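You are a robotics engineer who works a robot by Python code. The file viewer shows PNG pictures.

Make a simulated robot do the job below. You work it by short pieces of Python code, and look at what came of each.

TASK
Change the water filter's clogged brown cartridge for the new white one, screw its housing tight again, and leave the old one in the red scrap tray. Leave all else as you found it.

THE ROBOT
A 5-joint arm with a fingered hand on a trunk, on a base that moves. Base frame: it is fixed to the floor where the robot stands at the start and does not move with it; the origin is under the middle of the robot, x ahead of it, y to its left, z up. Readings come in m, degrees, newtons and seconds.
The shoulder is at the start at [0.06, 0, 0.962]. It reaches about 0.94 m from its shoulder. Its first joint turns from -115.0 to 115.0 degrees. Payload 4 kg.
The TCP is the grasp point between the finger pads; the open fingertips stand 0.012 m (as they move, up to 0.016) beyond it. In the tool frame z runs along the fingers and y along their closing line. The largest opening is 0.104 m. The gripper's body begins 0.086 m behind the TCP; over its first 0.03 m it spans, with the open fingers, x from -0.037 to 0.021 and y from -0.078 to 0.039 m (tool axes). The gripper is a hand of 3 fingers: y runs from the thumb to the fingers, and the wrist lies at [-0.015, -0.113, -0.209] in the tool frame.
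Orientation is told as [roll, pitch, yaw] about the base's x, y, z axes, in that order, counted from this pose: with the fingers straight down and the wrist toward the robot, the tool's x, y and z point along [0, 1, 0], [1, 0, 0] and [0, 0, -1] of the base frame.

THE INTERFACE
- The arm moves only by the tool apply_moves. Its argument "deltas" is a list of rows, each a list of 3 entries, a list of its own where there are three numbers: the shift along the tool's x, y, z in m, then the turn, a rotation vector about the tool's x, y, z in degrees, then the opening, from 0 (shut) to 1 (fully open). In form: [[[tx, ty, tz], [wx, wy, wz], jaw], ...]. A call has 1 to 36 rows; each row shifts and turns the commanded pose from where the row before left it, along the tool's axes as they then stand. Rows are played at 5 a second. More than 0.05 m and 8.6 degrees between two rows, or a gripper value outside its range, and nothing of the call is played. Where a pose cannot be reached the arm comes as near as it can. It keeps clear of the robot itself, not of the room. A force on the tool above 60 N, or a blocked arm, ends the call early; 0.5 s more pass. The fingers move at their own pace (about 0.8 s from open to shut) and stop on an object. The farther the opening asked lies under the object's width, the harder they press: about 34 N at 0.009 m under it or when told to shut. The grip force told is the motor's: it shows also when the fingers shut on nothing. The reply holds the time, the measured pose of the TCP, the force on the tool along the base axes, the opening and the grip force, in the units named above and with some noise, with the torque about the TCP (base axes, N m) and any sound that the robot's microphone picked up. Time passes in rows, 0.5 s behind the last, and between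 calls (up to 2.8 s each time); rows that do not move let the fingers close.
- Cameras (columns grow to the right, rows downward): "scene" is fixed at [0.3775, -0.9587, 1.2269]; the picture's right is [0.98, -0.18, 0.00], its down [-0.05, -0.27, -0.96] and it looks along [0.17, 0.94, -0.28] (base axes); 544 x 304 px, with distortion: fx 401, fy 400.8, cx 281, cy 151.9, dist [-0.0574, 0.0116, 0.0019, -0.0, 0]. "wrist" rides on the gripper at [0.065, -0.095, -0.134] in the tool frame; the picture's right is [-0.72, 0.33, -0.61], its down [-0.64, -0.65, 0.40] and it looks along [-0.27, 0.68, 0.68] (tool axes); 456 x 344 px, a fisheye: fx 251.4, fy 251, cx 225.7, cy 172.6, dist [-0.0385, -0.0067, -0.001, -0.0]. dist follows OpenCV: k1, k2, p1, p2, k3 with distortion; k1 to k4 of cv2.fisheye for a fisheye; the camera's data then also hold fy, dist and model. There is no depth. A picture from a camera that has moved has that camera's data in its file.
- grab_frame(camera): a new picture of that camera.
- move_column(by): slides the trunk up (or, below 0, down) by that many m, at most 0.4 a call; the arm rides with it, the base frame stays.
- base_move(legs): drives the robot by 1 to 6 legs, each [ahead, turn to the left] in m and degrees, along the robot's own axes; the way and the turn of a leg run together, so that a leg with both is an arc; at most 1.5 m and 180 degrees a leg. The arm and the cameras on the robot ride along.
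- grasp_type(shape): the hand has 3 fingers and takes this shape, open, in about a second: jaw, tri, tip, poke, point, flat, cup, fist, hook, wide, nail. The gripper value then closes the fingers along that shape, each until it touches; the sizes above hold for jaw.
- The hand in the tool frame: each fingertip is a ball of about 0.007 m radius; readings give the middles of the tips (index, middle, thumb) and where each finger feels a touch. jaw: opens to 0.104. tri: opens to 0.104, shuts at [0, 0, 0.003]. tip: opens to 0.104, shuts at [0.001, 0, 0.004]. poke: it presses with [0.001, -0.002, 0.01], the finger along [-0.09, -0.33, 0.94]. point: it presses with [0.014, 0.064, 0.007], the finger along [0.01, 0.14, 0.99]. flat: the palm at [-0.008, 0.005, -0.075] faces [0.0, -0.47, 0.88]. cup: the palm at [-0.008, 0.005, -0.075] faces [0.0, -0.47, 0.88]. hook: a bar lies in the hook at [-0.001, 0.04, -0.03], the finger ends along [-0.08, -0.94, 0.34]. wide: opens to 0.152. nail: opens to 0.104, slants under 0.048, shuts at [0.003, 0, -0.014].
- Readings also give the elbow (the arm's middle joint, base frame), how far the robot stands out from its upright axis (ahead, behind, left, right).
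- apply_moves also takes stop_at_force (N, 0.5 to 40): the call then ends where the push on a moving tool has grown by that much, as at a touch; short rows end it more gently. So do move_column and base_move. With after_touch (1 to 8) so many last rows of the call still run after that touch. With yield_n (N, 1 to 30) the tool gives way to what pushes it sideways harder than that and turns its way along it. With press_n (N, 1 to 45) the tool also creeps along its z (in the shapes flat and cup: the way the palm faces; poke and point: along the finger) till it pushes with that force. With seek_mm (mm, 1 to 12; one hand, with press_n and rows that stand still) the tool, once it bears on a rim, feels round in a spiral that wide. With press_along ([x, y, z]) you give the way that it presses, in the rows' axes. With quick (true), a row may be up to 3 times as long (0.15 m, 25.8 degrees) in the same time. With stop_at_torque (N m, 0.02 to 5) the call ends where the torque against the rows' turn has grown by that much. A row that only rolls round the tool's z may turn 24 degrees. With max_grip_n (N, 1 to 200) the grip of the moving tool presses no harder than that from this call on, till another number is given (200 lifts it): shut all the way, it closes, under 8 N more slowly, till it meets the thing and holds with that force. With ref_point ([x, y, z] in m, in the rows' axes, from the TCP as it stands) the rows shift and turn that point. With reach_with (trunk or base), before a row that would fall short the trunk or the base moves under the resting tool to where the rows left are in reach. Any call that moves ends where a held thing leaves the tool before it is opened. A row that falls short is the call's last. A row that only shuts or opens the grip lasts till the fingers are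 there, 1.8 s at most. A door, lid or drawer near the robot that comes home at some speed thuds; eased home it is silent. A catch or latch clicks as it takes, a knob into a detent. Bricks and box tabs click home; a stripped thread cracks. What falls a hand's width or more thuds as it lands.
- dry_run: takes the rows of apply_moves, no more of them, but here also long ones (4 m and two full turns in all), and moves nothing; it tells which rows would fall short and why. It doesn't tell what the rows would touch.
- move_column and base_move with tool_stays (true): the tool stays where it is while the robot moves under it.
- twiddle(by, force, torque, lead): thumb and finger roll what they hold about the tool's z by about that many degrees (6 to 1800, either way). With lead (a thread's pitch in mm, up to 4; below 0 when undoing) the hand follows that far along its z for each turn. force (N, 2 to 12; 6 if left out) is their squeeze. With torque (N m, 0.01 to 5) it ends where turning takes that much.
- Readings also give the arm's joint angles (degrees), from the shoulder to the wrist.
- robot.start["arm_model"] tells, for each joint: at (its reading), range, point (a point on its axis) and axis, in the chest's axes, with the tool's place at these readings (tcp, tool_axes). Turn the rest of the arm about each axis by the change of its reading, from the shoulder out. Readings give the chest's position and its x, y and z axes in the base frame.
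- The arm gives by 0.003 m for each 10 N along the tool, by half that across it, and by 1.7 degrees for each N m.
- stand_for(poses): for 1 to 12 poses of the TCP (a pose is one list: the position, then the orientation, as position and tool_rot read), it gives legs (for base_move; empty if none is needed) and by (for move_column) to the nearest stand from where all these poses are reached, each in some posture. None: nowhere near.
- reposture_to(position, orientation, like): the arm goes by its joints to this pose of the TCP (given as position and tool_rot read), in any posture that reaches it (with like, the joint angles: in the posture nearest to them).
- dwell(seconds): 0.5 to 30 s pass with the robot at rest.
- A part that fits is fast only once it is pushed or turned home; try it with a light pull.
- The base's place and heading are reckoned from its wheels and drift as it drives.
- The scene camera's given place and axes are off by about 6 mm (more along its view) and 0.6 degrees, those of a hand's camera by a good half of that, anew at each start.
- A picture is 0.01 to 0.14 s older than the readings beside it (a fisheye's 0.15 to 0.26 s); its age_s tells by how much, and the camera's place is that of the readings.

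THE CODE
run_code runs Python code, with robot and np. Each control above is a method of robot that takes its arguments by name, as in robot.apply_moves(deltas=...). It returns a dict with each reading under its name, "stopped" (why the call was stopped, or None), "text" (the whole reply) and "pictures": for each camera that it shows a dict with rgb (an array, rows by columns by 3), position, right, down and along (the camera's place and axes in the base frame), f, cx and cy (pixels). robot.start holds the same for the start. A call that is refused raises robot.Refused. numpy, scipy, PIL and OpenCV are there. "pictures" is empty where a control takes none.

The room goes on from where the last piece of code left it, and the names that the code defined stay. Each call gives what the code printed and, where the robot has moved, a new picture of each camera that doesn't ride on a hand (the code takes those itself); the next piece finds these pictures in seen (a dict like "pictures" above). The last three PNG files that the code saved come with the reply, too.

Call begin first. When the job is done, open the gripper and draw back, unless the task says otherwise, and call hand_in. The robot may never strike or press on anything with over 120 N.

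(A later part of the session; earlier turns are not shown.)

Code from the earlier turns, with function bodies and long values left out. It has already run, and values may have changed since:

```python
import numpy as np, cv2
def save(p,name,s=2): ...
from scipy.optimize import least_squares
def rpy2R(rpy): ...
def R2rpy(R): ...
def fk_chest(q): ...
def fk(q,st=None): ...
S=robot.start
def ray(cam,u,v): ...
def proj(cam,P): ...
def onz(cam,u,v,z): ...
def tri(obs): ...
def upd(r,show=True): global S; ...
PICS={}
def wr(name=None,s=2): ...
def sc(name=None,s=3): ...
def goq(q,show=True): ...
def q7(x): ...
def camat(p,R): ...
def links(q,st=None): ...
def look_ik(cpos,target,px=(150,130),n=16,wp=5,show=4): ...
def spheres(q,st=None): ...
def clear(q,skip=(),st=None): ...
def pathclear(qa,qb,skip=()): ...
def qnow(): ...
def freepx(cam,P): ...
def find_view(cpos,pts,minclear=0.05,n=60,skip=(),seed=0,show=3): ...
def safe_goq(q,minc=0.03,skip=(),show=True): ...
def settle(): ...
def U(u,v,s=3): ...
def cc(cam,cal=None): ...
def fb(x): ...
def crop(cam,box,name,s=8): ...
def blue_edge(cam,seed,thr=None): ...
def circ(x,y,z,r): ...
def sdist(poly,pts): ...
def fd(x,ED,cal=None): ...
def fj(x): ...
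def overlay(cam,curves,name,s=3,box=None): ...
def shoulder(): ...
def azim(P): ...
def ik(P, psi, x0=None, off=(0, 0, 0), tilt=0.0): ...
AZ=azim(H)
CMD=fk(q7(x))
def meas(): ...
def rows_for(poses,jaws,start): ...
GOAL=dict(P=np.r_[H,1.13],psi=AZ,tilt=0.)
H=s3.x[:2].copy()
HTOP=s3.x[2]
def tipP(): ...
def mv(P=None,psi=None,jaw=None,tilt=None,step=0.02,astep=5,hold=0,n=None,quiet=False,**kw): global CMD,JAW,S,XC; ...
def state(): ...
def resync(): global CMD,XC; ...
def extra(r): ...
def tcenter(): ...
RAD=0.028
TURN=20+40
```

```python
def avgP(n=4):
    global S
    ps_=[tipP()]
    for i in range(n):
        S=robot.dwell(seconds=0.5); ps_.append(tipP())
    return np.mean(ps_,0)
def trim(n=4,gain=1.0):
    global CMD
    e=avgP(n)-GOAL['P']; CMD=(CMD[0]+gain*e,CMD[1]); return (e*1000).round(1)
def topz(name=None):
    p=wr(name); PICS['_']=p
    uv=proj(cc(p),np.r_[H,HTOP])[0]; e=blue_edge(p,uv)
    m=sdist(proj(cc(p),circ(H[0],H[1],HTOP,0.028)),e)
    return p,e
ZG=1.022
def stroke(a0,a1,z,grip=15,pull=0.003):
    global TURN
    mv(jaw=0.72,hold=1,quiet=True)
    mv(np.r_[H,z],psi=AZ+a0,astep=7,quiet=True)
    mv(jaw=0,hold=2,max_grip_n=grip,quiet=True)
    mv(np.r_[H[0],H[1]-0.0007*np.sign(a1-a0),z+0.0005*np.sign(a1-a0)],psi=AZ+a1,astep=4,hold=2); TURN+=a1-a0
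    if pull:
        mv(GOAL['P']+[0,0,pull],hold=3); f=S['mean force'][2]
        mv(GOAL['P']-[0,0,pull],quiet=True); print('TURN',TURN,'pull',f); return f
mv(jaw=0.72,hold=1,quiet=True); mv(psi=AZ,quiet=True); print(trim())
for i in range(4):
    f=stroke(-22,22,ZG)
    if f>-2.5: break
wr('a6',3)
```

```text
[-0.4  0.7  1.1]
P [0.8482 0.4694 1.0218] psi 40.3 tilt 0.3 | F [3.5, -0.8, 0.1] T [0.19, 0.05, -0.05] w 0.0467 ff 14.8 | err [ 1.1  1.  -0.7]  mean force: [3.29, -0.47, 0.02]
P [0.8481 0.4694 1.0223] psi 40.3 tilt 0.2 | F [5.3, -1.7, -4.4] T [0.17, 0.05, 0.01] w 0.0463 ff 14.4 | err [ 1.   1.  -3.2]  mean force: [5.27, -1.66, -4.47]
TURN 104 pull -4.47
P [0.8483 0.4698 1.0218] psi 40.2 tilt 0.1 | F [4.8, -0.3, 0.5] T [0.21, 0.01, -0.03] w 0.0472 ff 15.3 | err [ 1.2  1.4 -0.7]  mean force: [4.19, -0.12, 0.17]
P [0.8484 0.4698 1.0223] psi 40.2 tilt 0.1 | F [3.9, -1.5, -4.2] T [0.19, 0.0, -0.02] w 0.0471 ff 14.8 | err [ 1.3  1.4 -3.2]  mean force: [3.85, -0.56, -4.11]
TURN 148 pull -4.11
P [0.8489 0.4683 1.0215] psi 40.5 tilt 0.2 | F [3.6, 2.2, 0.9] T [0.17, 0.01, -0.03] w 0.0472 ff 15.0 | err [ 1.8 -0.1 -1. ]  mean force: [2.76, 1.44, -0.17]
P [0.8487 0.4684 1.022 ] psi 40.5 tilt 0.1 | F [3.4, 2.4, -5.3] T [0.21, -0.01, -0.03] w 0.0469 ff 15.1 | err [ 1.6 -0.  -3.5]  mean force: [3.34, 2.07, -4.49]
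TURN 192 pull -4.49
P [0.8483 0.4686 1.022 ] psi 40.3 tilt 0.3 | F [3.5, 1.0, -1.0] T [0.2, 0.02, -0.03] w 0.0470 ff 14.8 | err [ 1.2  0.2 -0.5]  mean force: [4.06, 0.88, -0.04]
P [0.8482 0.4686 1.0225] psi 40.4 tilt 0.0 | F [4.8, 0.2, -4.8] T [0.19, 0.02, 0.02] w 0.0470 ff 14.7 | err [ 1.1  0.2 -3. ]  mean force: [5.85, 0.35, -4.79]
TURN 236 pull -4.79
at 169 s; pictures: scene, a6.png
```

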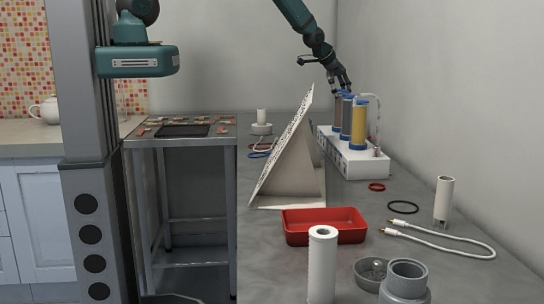

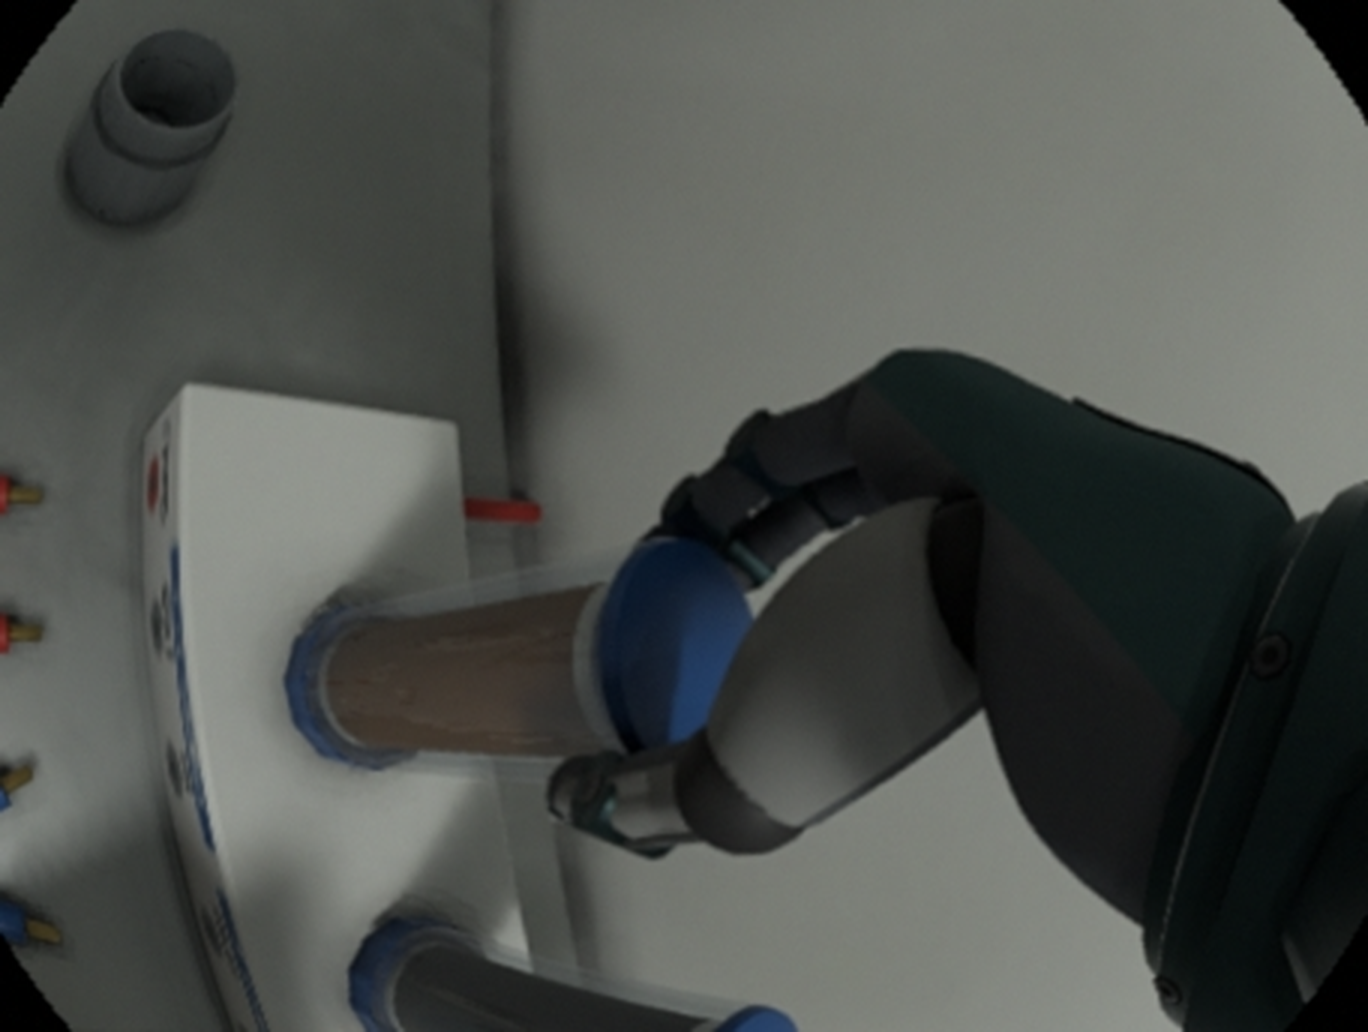

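```python
mv(jaw=0.8,hold=1,quiet=True); mv(np.r_[H,1.022],psi=AZ,quiet=True); mv(np.r_[H,1.06],jaw=0.85,hold=3); wr('a7',3)
def fit_top(name,x0=None,free='z'):
    cam=PICS[name]; x0=np.r_[H,HTOP] if x0 is None else np.array(x0)
    uv=proj(cc(cam),x0)[0]; e=blue_edge(cam,uv,thr=14)
    def f(x):
        c=x0.copy()
        if free=='z': c[2]=x[0]
        elif free=='xy': c[:2]=x
        else: c[:]=x
        return sdist(proj(cc(cam),np.r_[circ(*c,0.028),circ(c[0],c[1],c[2]-0.003,0.028)]),e)
    s=least_squares(f,{'z':x0[2:],'xy':x0[:2],'all':x0}[free],loss='cauchy',f_scale=0.5)
    return s.x.round(4),round(float(np.median(np.abs(s.fun))),2)
for n in ('a1','a7'): print(n,fit_top(n),fit_top(n,free='all'))
```

```text
P [0.8474 0.4679 1.0593] psi 18.3 tilt -0.1 | F [-0.7, 0.3, 0.4] T [-0.01, 0.02, 0.01] w 0.0888 ff 0.1 | err [ 0.3 -1.1 -0.7]  mean force: [0.32, -0.03, 0.02]
a1 (array([1.0368]), 1.16) (array([0.8462, 0.4709, 1.0387]), 0.25)
a7 (array([1.0388]), 0.77) (array([0.8459, 0.4703, 1.0407]), 0.2)
at 173 s; pictures: scene, a7.png
```

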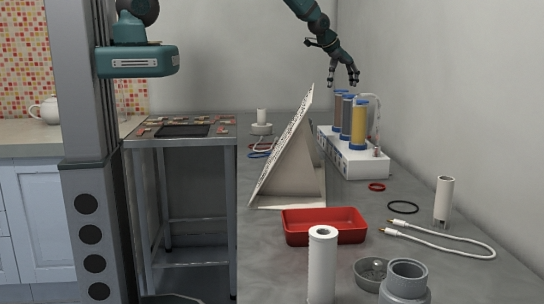

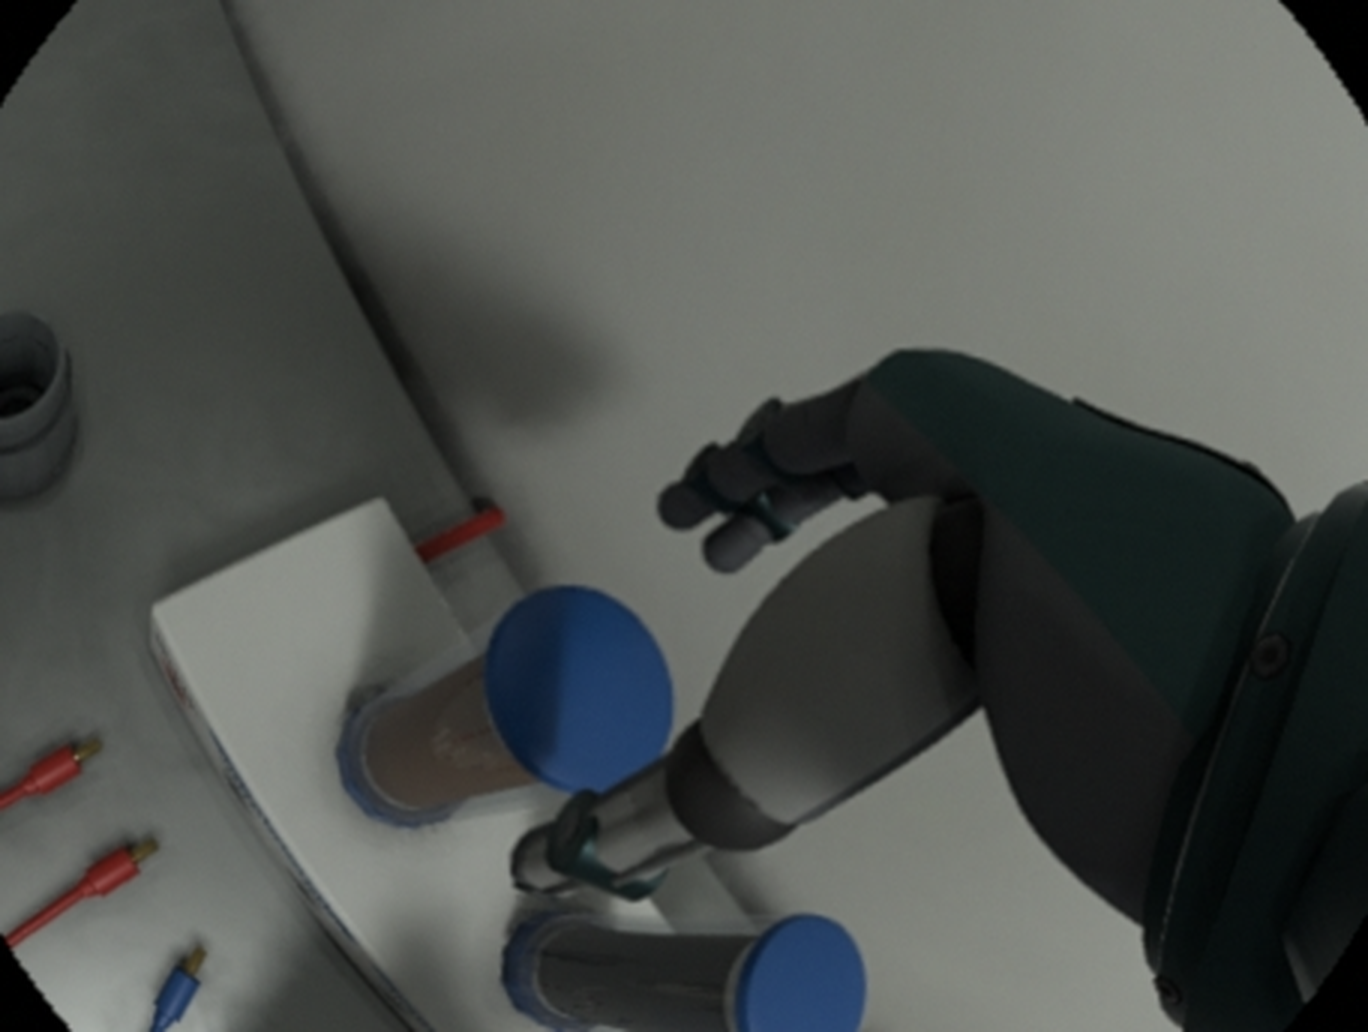

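```python
AZ0=AZ-1.0
mv(np.r_[H,1.085],psi=AZ0,quiet=True)
upd(robot.grasp_type(shape='tip'),False); JAW=1.0
mv(np.r_[H,1.06],jaw=0.75,hold=1); print(S['tool_rot'])
mv(np.r_[H,1.025],step=0.005,stop_at_force=5); print(trim()); mv(jaw=0.62,hold=2); wr('a8',3)
r=robot.twiddle(by=-60,force=6,lead=-3); S=r; print(r['text']); wr('a9',3)
```

```text
P [0.8476 0.466  1.0595] psi 17.4 tilt 0.0 | F [0.4, -0.3, -0.3] T [-0.01, -0.02, 0.02] w 0.0817 ff 4.7 | err [ 0.5 -3.1 -0.5] 
[-0.2, 0.0, 17.4]
P [0.8485 0.4662 1.0229] psi 17.4 tilt 0.0 | F [0.4, -0.1, 0.4] T [0.04, -0.03, -0.04] w 0.0781 ff 0.0 | err [ 1.4 -2.9 -2.1] 
[ 1.3 -2.9 -1.9]
P [0.8464 0.4688 1.026 ] psi 17.5 tilt 0.0 | F [0.1, 0.6, 0.2] T [0.03, 0.01, -0.01] w 0.0618 ff 0.0 | err [-0.7 -0.3  1. ]  mean force: [-0.13, 0.07, 0.12]
t: 184.2
position: [0.8469, 0.4689, 1.0292]
tool_rot: [-0.2, -0.1, 17.5]
force: [1.8, -1.0, -0.5]
mean force: [0.75, -0.42, 0.1]
torque: [-0.01, 0.0, 0.03]
width: 0.0513
finger_force: 6.5
shape: tip
fingertips: [[-0.0002, 0.032, 0.0042], [-0.0092, -0.0033, -0.058], [-0.0001, -0.0343, 0.0031]]
touch: [[-0.0009, 0.0284, 0.0033], -, [0.0006, -0.0282, 0.0026]]
joint angles: [-16.9, 56.9, 0.0, 78.7, 0.0, 7.4, -0.2]
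elbow: [0.4822, 0.3408, 1.4664]
trunk travel left (down, up): [-0.824, 0.166]
robot x, y, heading: [0.1333, 0.2478, 0.2]
stands out: [0.771, 0.286, 0.326, 0.326]
chest position: [0.1297, 0.248, 1.3113]
chest axes: [[1.0, 0.0067, -0.0002], [-0.0067, 1.0, -0.0001], [0.0002, 0.0001, 1.0]]
fingers rolled: 0.0
strokes: 0
stopped: the wrist has no room to roll
at 184 s; pictures: scene, a8.png, a9.png
```

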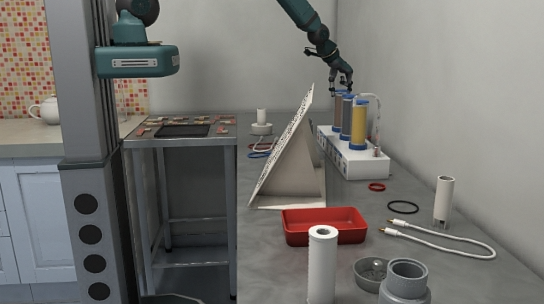

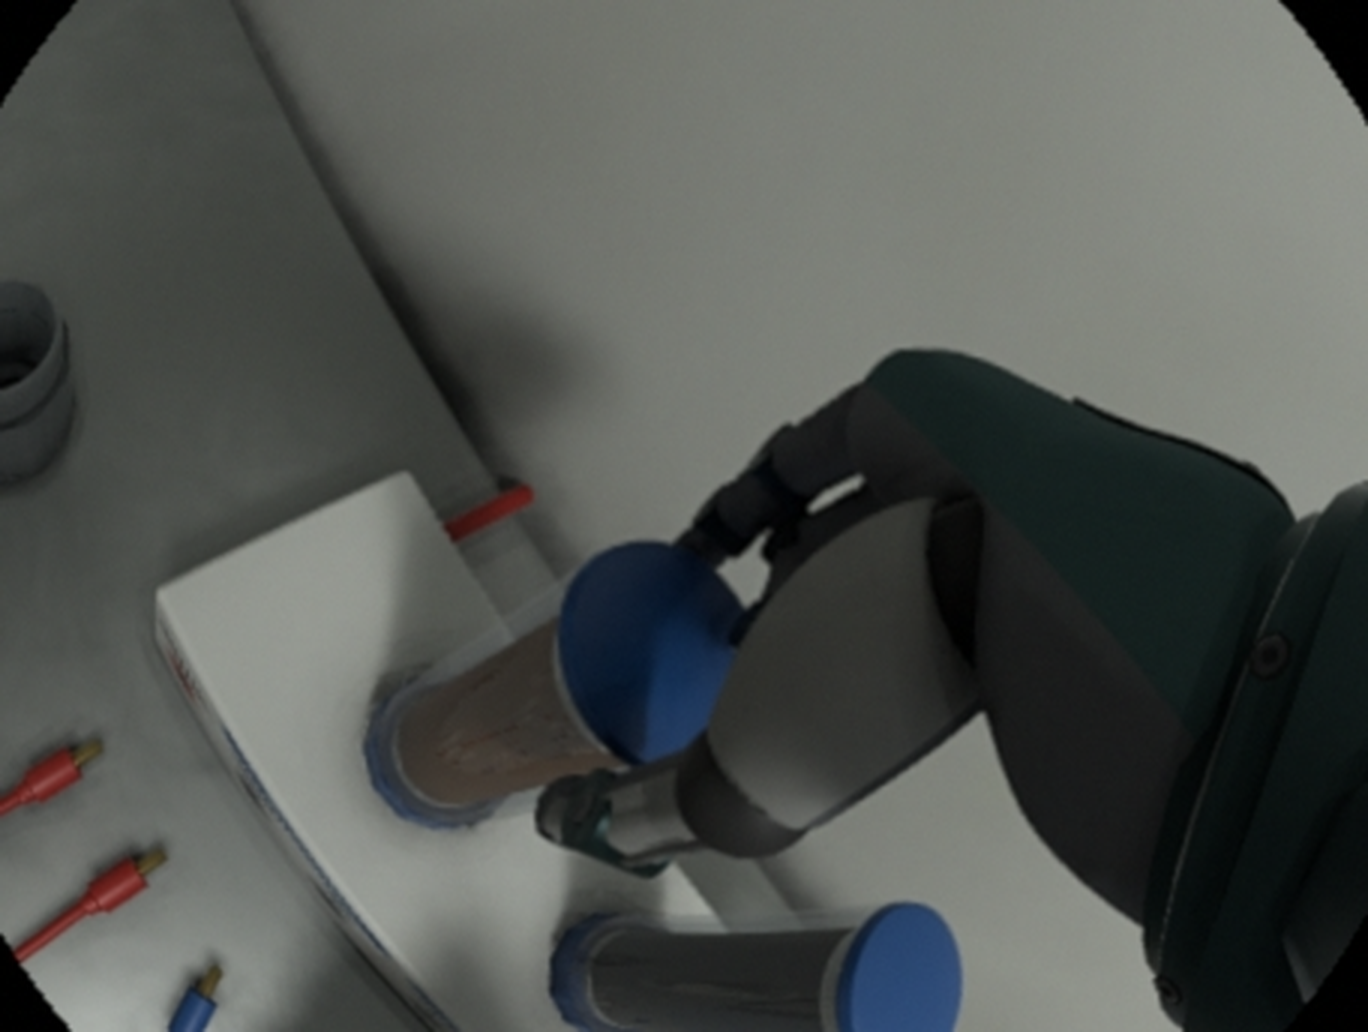

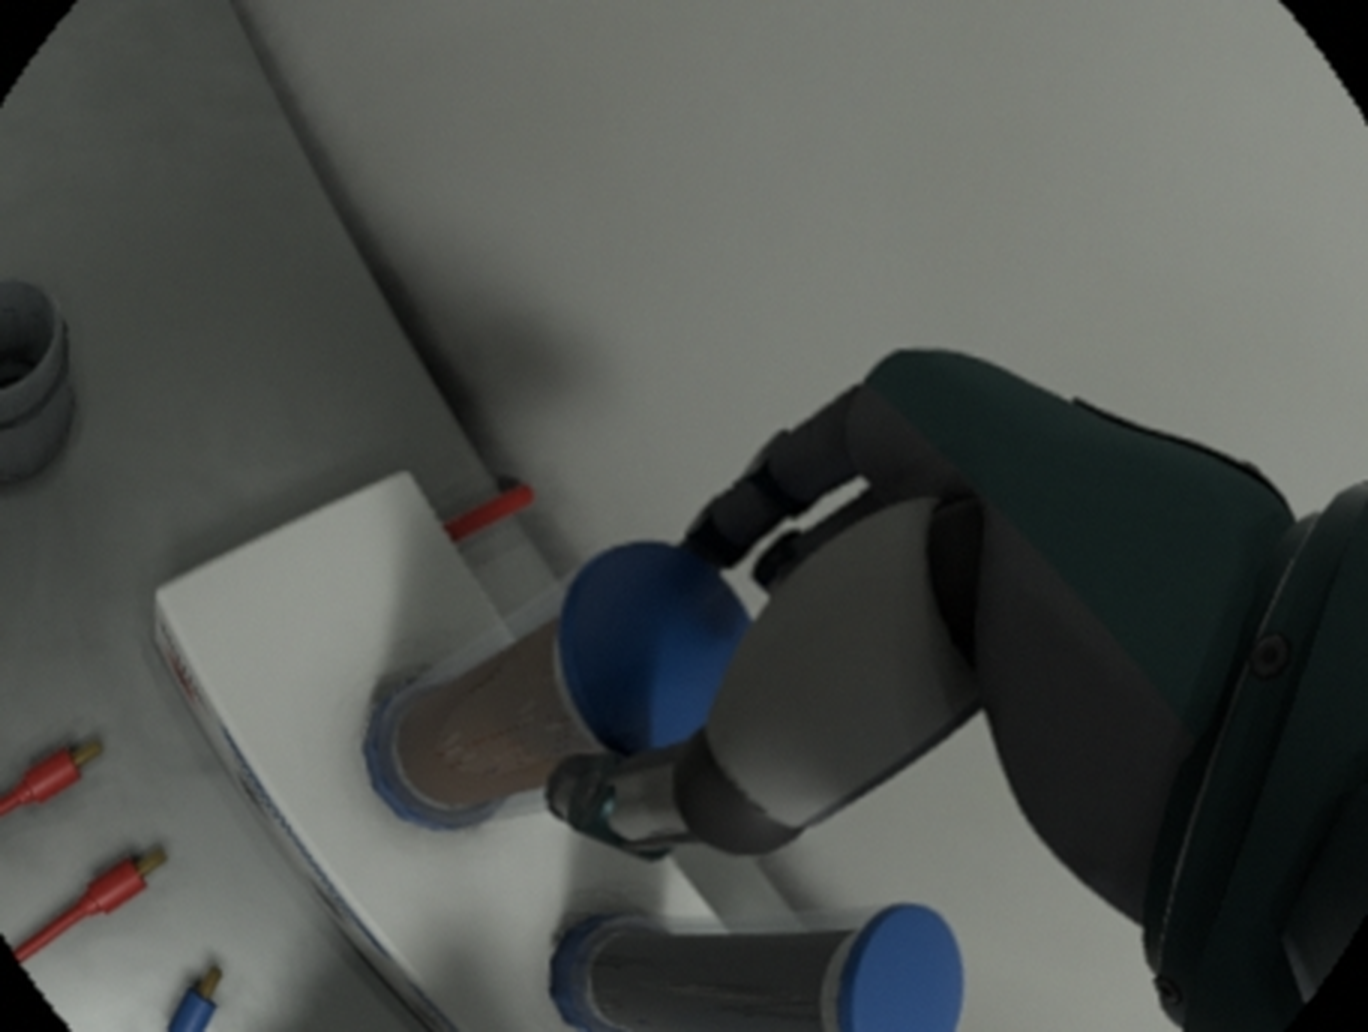

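```python
JAW=0.72
mv(jaw=0.72,hold=2); print(trim()); mv(hold=1); print(trim())
ZG=1.025
for i in range(3):
    f=stroke(-22,22,ZG,grip=10)
    print(S.get('touch'))
    if f>-2.5: break
wr('a10',3)
```

```text
P [0.8466 0.4689 1.0258] psi 17.5 tilt 0.0 | F [-0.1, -0.2, 0.6] T [-0.01, 0.01, 0.01] w 0.0752 ff 0.0 | err [-0.5 -0.2  0.8]  mean force: [0.4, 0.05, -0.09]
[-0.5 -0.2  0.8]
P [0.8482 0.47   1.0242] psi 17.5 tilt 0.0 | F [0.1, -0.3, -0.2] T [0.0, -0.01, -0.01] w 0.0752 ff 0.2 | err [ 1.1  0.9 -0.8] 
[ 1.1  0.9 -0.7]
Traceback (most recent call last):
  File "code31", line 6, in <module>
    f=stroke(-22,22,ZG,grip=10)
  File "code28", line 20, in stroke
    mv(np.r_[H,z],psi=AZ+a0,astep=7,quiet=True)
    ~~^^^^^^^^^^^^^^^^^^^^^^^^^^^^^^^^^^^^^^^^^
  File "code24", line 17, in mv
    r=robot.apply_moves(deltas=rows_for(poses,[jaw]*len(poses),CMD),**kw); S=r; JAW=jaw
Refused: row 2 steps farther than a row can; nothing moved
at 191 s; pictures: scene
```

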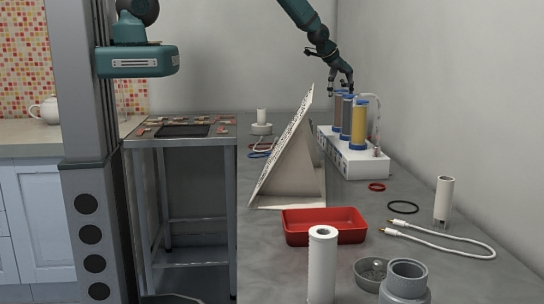

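```python
CMD=(CMD[0]-0.5*np.array([0.0011,0.0009,-0.0007]),CMD[1])
def stroke(a0,a1,z,grip=15,pull=0.003):
    global TURN
    mv(jaw=0.72,hold=1,quiet=True)
    mv(np.r_[H,z],psi=AZ+a0,astep=5.6,quiet=True)
    mv(jaw=0,hold=2,max_grip_n=grip,quiet=True)
    mv(np.r_[H[0],H[1]-0.0005*np.sign(a1-a0),z+0.0005*np.sign(a1-a0)],psi=AZ+a1,astep=4,hold=2); TURN+=a1-a0
    if pull:
        mv(GOAL['P']+[0,0,pull],hold=3); f=S['mean force'][2]
        mv(GOAL['P']-[0,0,pull],quiet=True); print('TURN',TURN,'pull',f); return f
for i in range(3):
    f=stroke(-22,22,ZG,grip=10)
    print(S.get('touch'))
    if f>-2.5: break
wr('a10',3)
```

```text
P [0.8473 0.4686 1.0265] psi 40.3 tilt 0.0 | F [0.2, 1.4, 1.7] T [0.06, -0.03, -0.05] w 0.0495 ff 10.5 | err [ 0.2 -0.   1. ]  mean force: [0.15, 0.66, 0.19]
P [0.8474 0.4693 1.0256] psi 40.3 tilt 0.0 | F [1.1, 1.3, -4.1] T [0.09, -0.04, -0.04] w 0.0494 ff 9.5 | err [ 0.3  0.7 -2.9]  mean force: [1.31, 1.19, -4.63]
TURN 280 pull -4.63
[[-0.0005, 0.0282, 0.0036], None, [0.0, -0.028, 0.0035]]
P [0.8469 0.4695 1.0238] psi 40.4 tilt -0.2 | F [-0.1, 2.2, -0.1] T [0.04, 0.07, -0.02] w 0.0506 ff 10.3 | err [-0.2  0.9 -1.7]  mean force: [-0.22, 0.96, 0.17]
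P [0.8475 0.4687 1.026 ] psi 40.3 tilt -0.2 | F [0.2, 2.0, -6.4] T [0.05, 0.05, -0.04] w 0.0505 ff 10.4 | err [ 0.4  0.1 -2.5]  mean force: [-0.02, 1.65, -5.19]
TURN 324 pull -5.19
[[0.0012, 0.0282, 0.0044], None, [0.0, -0.0275, 0.0034]]
P [0.8471 0.4698 1.0229] psi 40.5 tilt 0.1 | F [-0.1, 0.9, 0.6] T [0.04, 0.06, -0.09] w 0.0507 ff 9.9 | err [ 0.   1.2 -2.6]  mean force: [0.15, 0.99, -0.05]
P [0.8475 0.4678 1.0243] psi 40.4 tilt 0.1 | F [-0.3, 1.7, -5.5] T [0.08, 0.06, -0.04] w 0.0507 ff 10.1 | err [ 0.4 -0.8 -4.2]  mean force: [0.95, 1.73, -4.78]
TURN 368 pull -4.78
[[0.0004, 0.0284, 0.0044], None, [0.0, -0.028, 0.0034]]
at 218 s; pictures: scene, a10.png
```

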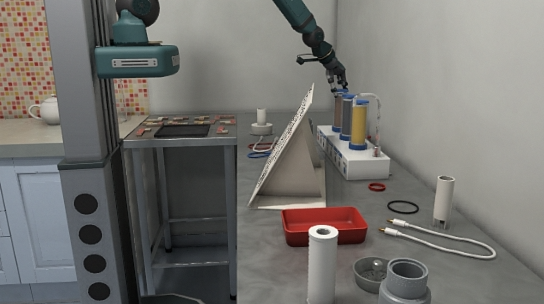

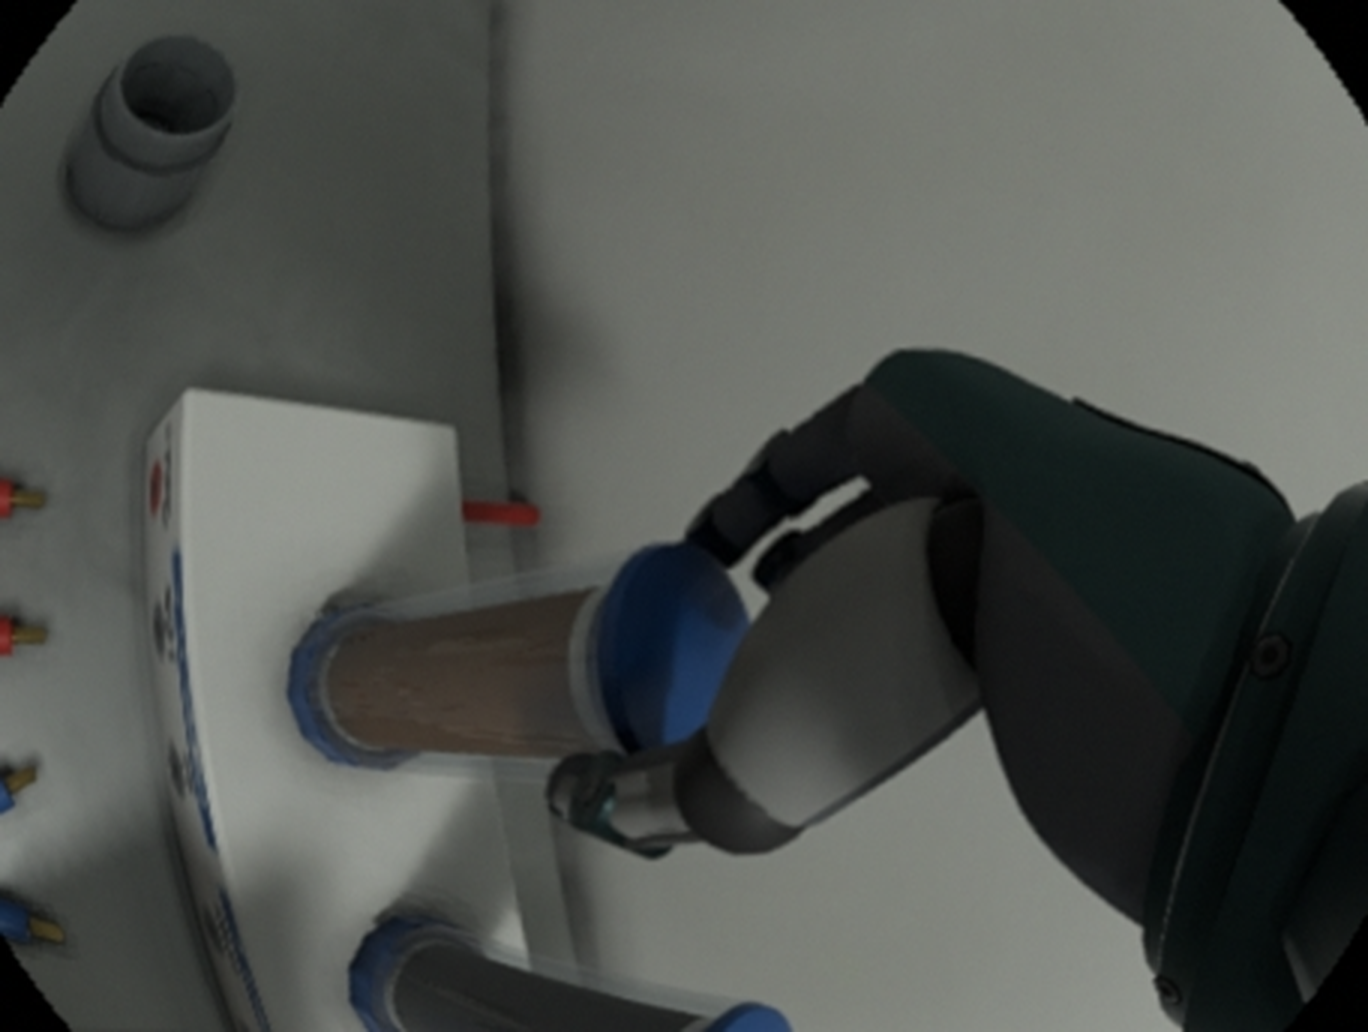

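```python
def stroke(a0,a1,z,grip=15,pull=0.003,dz=0.0005,**kw):
    global TURN,CMD
    mv(jaw=0.72,hold=1,quiet=True)
    mv(np.r_[H,z],psi=AZ+a0,astep=5.6,quiet=True)
    e=avgP(2)-GOAL['P']; CMD=(CMD[0]+0.6*e,CMD[1])
    mv(jaw=0,hold=2,max_grip_n=grip,quiet=True)
    mv(np.r_[H[0],H[1]-0.0005*np.sign(a1-a0),z+dz*np.sign(a1-a0)],psi=AZ+a1,astep=4,hold=2,**kw); TURN+=a1-a0
    if pull:
        mv(GOAL['P']+[0,0,pull],hold=3); f=S['mean force'][2]
        mv(GOAL['P']-[0,0,pull],quiet=True); print('TURN',TURN,'pull',f); return f
for i in range(5):
    ZG=1.0225+TURN/360*0.003
    f=stroke(-22,22,ZG,grip=10)
    if f>-2.5: break
wr('a10',3)
```

```text
P [0.8477 0.4701 1.0248] psi 40.6 tilt -0.1 | F [0.0, -1.9, -0.1] T [0.05, 0.04, -0.06] w 0.0500 ff 10.0 | err [ 0.6  1.5 -1.3]  mean force: [0.7, -0.99, 0.05]
P [0.8469 0.4691 1.0255] psi 40.6 tilt -0.2 | F [3.8, 0.1, -4.3] T [0.01, 0.01, -0.03] w 0.0500 ff 10.0 | err [-0.2  0.5 -3.6]  mean force: [2.87, -0.26, -4.91]
TURN 412 pull -4.91
P [0.8474 0.4697 1.0273] psi 40.5 tilt 0.1 | F [1.7, 0.1, 0.7] T [0.05, 0.05, -0.02] w 0.0504 ff 10.2 | err [0.3 1.1 0.8]  mean force: [0.9, 0.66, 0.19]
P [0.8471 0.4686 1.0286] psi 40.5 tilt 0.0 | F [2.9, 1.6, -5.4] T [0.04, -0.01, -0.01] w 0.0504 ff 9.7 | err [ 0.  -0.  -0.9]  mean force: [2.24, 1.54, -5.08]
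TURN 456 pull -5.08
P [0.8463 0.4705 1.0261] psi 40.6 tilt 0.1 | F [1.1, 1.8, 0.5] T [0.1, -0.05, -0.06] w 0.0501 ff 9.9 | err [-0.8  1.9 -0.7]  mean force: [1.19, 1.69, 0.9]
P [0.8477 0.4691 1.0262] psi 40.6 tilt 0.0 | F [1.1, 0.9, -5.9] T [0.08, 0.0, -0.01] w 0.0501 ff 9.7 | err [ 0.6  0.5 -3.6]  mean force: [1.9, 1.45, -4.53]
TURN 500 pull -4.53
P [0.8469 0.4707 1.0265] psi 40.4 tilt 0.1 | F [2.2, 1.6, 0.1] T [0.11, 0.0, -0.05] w 0.0493 ff 9.9 | err [-0.2  2.1 -0.7]  mean force: [2.47, 1.16, 0.12]
P [0.8486 0.4699 1.0265] psi 40.4 tilt 0.1 | F [1.1, -0.1, -4.8] T [0.03, 0.02, -0.03] w 0.0495 ff 10.2 | err [ 1.5  1.3 -3.7]  mean force: [1.51, 0.68, -3.17]
TURN 544 pull -3.17
P [0.8466 0.4705 1.0266] psi 40.3 tilt 0.1 | F [0.7, 0.8, 0.8] T [0.07, 0.02, -0.04] w 0.0496 ff 9.9 | err [-0.5  1.9 -1. ]  mean force: [0.95, -0.17, 0.33]
P [0.847  0.4689 1.0275] psi 40.3 tilt 0.0 | F [0.7, 0.6, -6.1] T [0.08, 0.02, -0.01] w 0.0493 ff 10.1 | err [-0.1  0.3 -3.1]  mean force: [0.82, 1.04, -5.13]
TURN 588 pull -5.13
at 269 s; pictures: scene, a10.png
```

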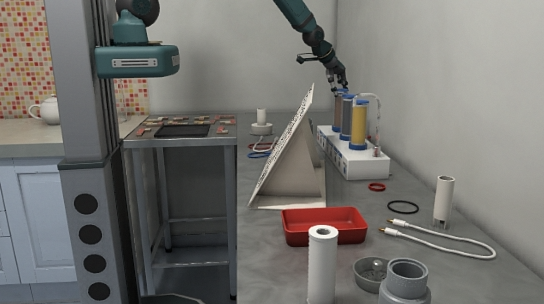

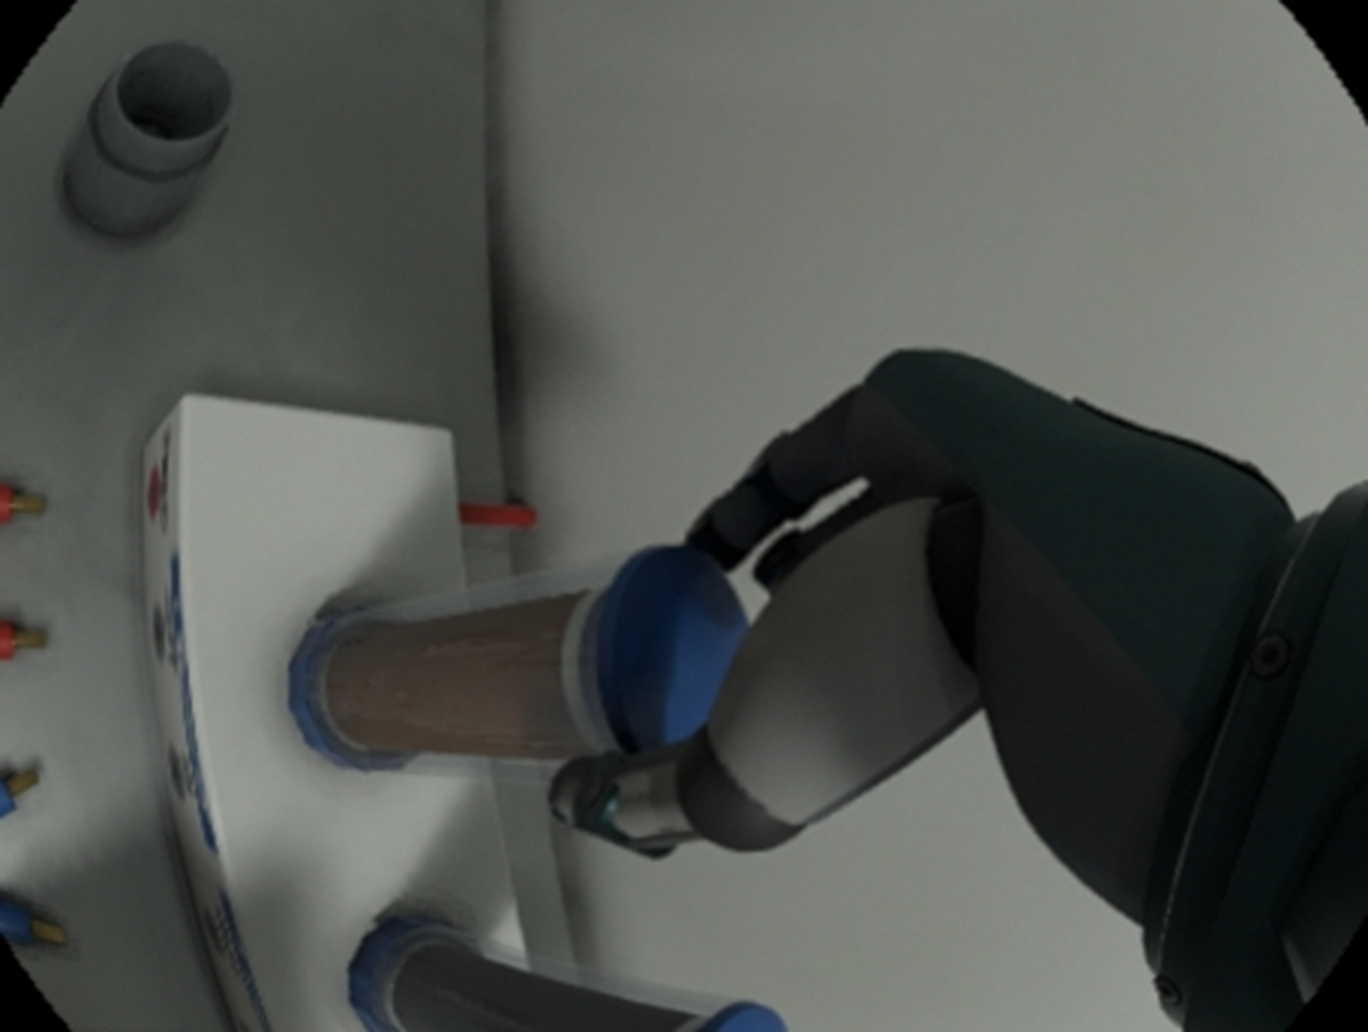

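```python
for i in range(5):
    ZG=1.0225+TURN/360*0.003
    f=stroke(-22,22,ZG,grip=10)
    if f>-2.5: break
wr('a11',3)
```

```text
P [0.8461 0.4682 1.0287] psi 40.6 tilt -0.2 | F [1.5, -1.0, 0.2] T [0.05, 0.0, -0.01] w 0.0495 ff 9.7 | err [-1.  -0.4  0.8]  mean force: [2.69, -1.19, -0.09]
P [0.8466 0.4692 1.03  ] psi 40.6 tilt -0.3 | F [1.8, -3.2, -4.1] T [0.06, 0.0, -0.03] w 0.0494 ff 9.9 | err [-0.5  0.6 -0.9]  mean force: [1.45, -2.03, -3.8]
TURN 632 pull -3.8
P [0.8468 0.4692 1.027 ] psi 40.2 tilt 0.1 | F [1.1, 1.7, 0.0] T [0.07, 0.05, -0.04] w 0.0494 ff 10.0 | err [-0.3  0.6 -1.3]  mean force: [1.02, 1.13, 1.44]
P [0.8468 0.469  1.0291] psi 40.3 tilt -0.1 | F [1.6, 0.4, -5.2] T [0.06, 0.03, 0.0] w 0.0494 ff 10.1 | err [-0.3  0.4 -2.2]  mean force: [1.1, 1.1, -4.18]
TURN 676 pull -4.18
P [0.8471 0.4692 1.0283] psi 40.5 tilt 0.1 | F [0.8, 0.9, -0.1] T [0.11, -0.06, -0.03] w 0.0503 ff 9.9 | err [ 0.   0.6 -0.4]  mean force: [0.69, 2.01, -0.17]
P [0.8476 0.4697 1.0288] psi 40.3 tilt 0.1 | F [0.8, 1.0, -3.9] T [0.11, -0.05, -0.04] w 0.0503 ff 10.3 | err [ 0.5  1.1 -2.9]  mean force: [0.66, 1.04, -3.64]
TURN 720 pull -3.64
P [0.8476 0.4691 1.03  ] psi 40.7 tilt -0.1 | F [1.3, 0.2, 0.1] T [0.03, 0.1, -0.07] w 0.0500 ff 10.1 | err [0.5 0.5 1. ]  mean force: [0.96, 0.47, 0.18]
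P [0.8465 0.4705 1.03  ] psi 40.5 tilt -0.2 | F [0.3, -0.5, -5.6] T [0.1, 0.03, -0.02] w 0.0500 ff 9.7 | err [-0.6  1.9 -2. ]  mean force: [0.42, -0.86, -4.33]
TURN 764 pull -4.33
P [0.8477 0.4695 1.0289] psi 40.6 tilt -0.2 | F [0.8, 0.9, 0.0] T [0.07, 0.02, 0.0] w 0.0497 ff 10.2 | err [ 0.6  0.9 -0.5]  mean force: [-0.32, 1.33, 0.46]
P [0.8476 0.4693 1.0292] psi 40.6 tilt -0.2 | F [0.0, 1.4, -5.1] T [0.08, 0.0, -0.02] w 0.0498 ff 10.0 | err [ 0.5  0.7 -3.2]  mean force: [-0.59, 1.47, -3.51]
TURN 808 pull -3.51
at 321 s; pictures: scene, a11.png
```

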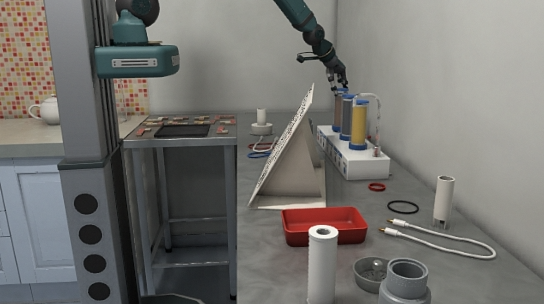

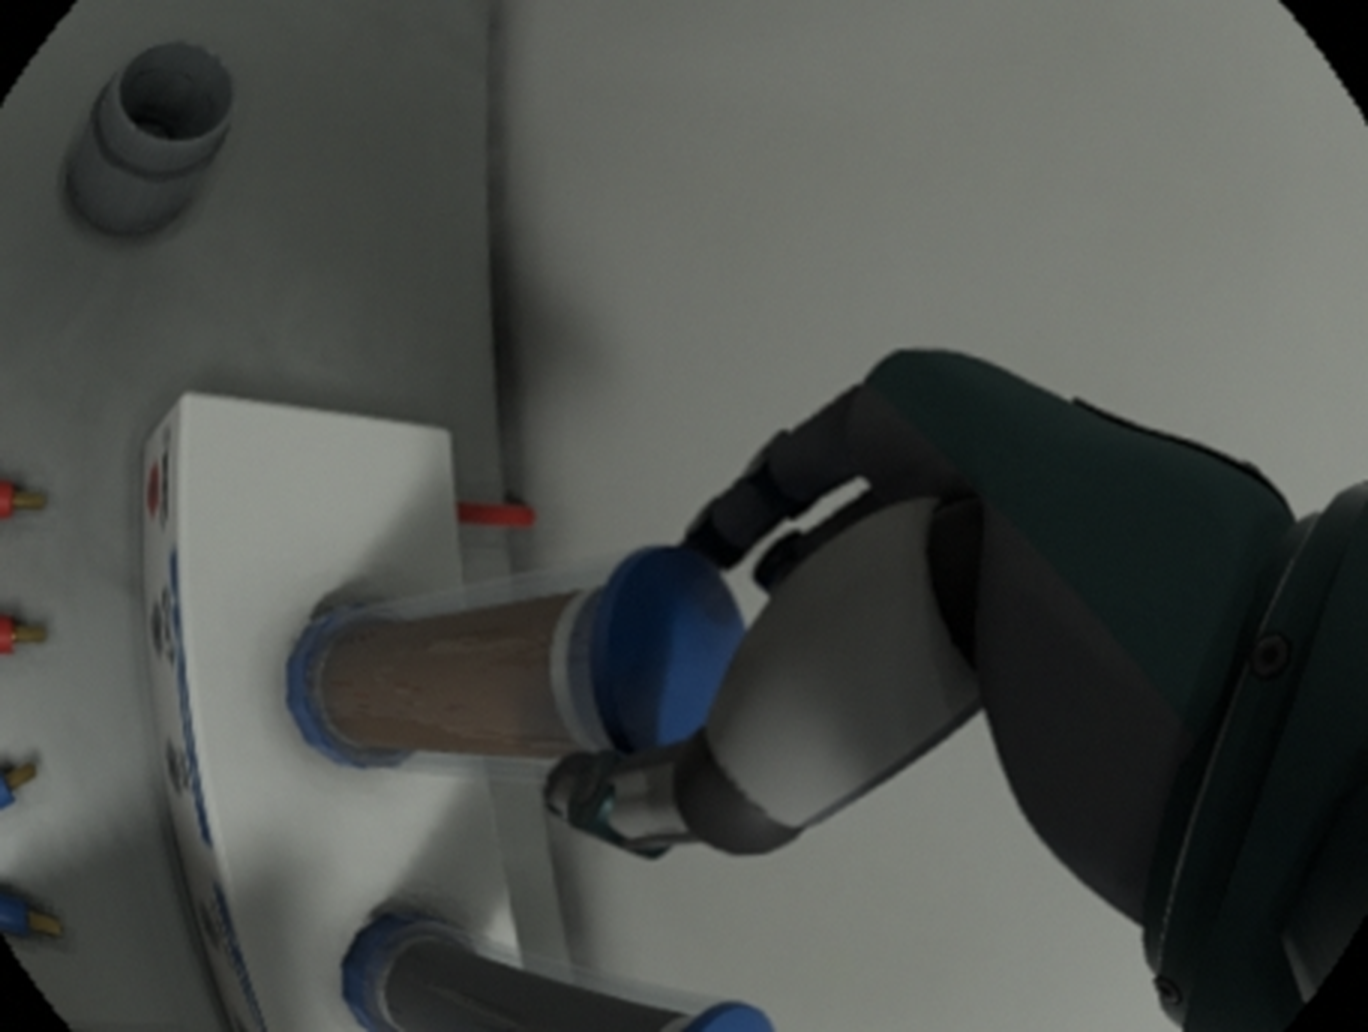

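```python
def measure_top(name):
    z=GOAL['P'][2]
    mv(jaw=0.8,hold=1,quiet=True); mv(np.r_[H,z],psi=AZ,quiet=True); mv(np.r_[H,1.066],jaw=0.85,hold=3,quiet=True); wr(name,3)
    print(name,fit_top(name),fit_top(name,free='all'))
    mv(np.r_[H,z],step=0.01,quiet=True)
measure_top('a12')
for i in range(4):
    ZG=1.0225+TURN/360*0.003
    f=stroke(-22,22,ZG,grip=10)
    if f>-2.5: break
wr('a13',3)
```

```text
a12 (array([1.0418]), 0.81) (array([0.8443, 0.47  , 1.0451]), 0.18)
P [0.848  0.4706 1.0298] psi 40.5 tilt 0.0 | F [0.7, 2.5, 0.4] T [0.07, 0.01, -0.06] w 0.0502 ff 9.6 | err [0.9 2.  0. ]  mean force: [-0.61, 1.79, 0.1]
P [0.8471 0.4698 1.0305] psi 40.4 tilt -0.0 | F [-0.1, 2.3, -4.5] T [0.04, 0.03, -0.04] w 0.0506 ff 9.3 | err [ 0.   1.2 -2.3]  mean force: [0.24, 1.9, -4.74]
TURN 852 pull -4.74
P [0.8459 0.4703 1.0301] psi 40.6 tilt -0.0 | F [-0.1, -0.5, -0.5] T [0.06, 0.02, -0.05] w 0.0501 ff 9.9 | err [-1.2  1.7 -0. ]  mean force: [-0.24, -0.05, -0.4]
P [0.8464 0.4697 1.0307] psi 40.5 tilt 0.0 | F [-1.7, -1.2, -5.7] T [0.08, 0.03, -0.02] w 0.0498 ff 10.2 | err [-0.7  1.1 -2.4]  mean force: [-0.37, -1.51, -4.0]
TURN 896 pull -4.0
P [0.8478 0.4702 1.0309] psi 40.2 tilt -0.0 | F [0.3, 0.8, 0.0] T [0.06, 0.04, -0.03] w 0.0496 ff 9.5 | err [0.7 1.6 0.4]  mean force: [0.11, 1.13, 0.6]
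P [0.8483 0.4696 1.03  ] psi 40.5 tilt -0.1 | F [-2.2, 1.6, -4.1] T [0.08, 0.02, -0.01] w 0.0495 ff 9.9 | err [ 1.2  1.  -3.5]  mean force: [-1.46, 1.79, -3.08]
TURN 940 pull -3.08
P [0.8467 0.4675 1.0299] psi 40.7 tilt -0.2 | F [1.3, 0.3, -0.1] T [0.01, 0.05, -0.04] w 0.0512 ff 9.9 | err [-0.4 -1.  -1. ]  mean force: [0.37, 0.12, 0.09]
P [0.8463 0.468  1.0305] psi 40.6 tilt -0.2 | F [0.7, -1.3, -6.9] T [0.09, 0.03, -0.03] w 0.0508 ff 10.1 | err [-0.8 -0.5 -3.4]  mean force: [0.26, -0.84, -5.46]
TURN 984 pull -5.46
at 368 s; pictures: scene, a12.png, a13.png
```

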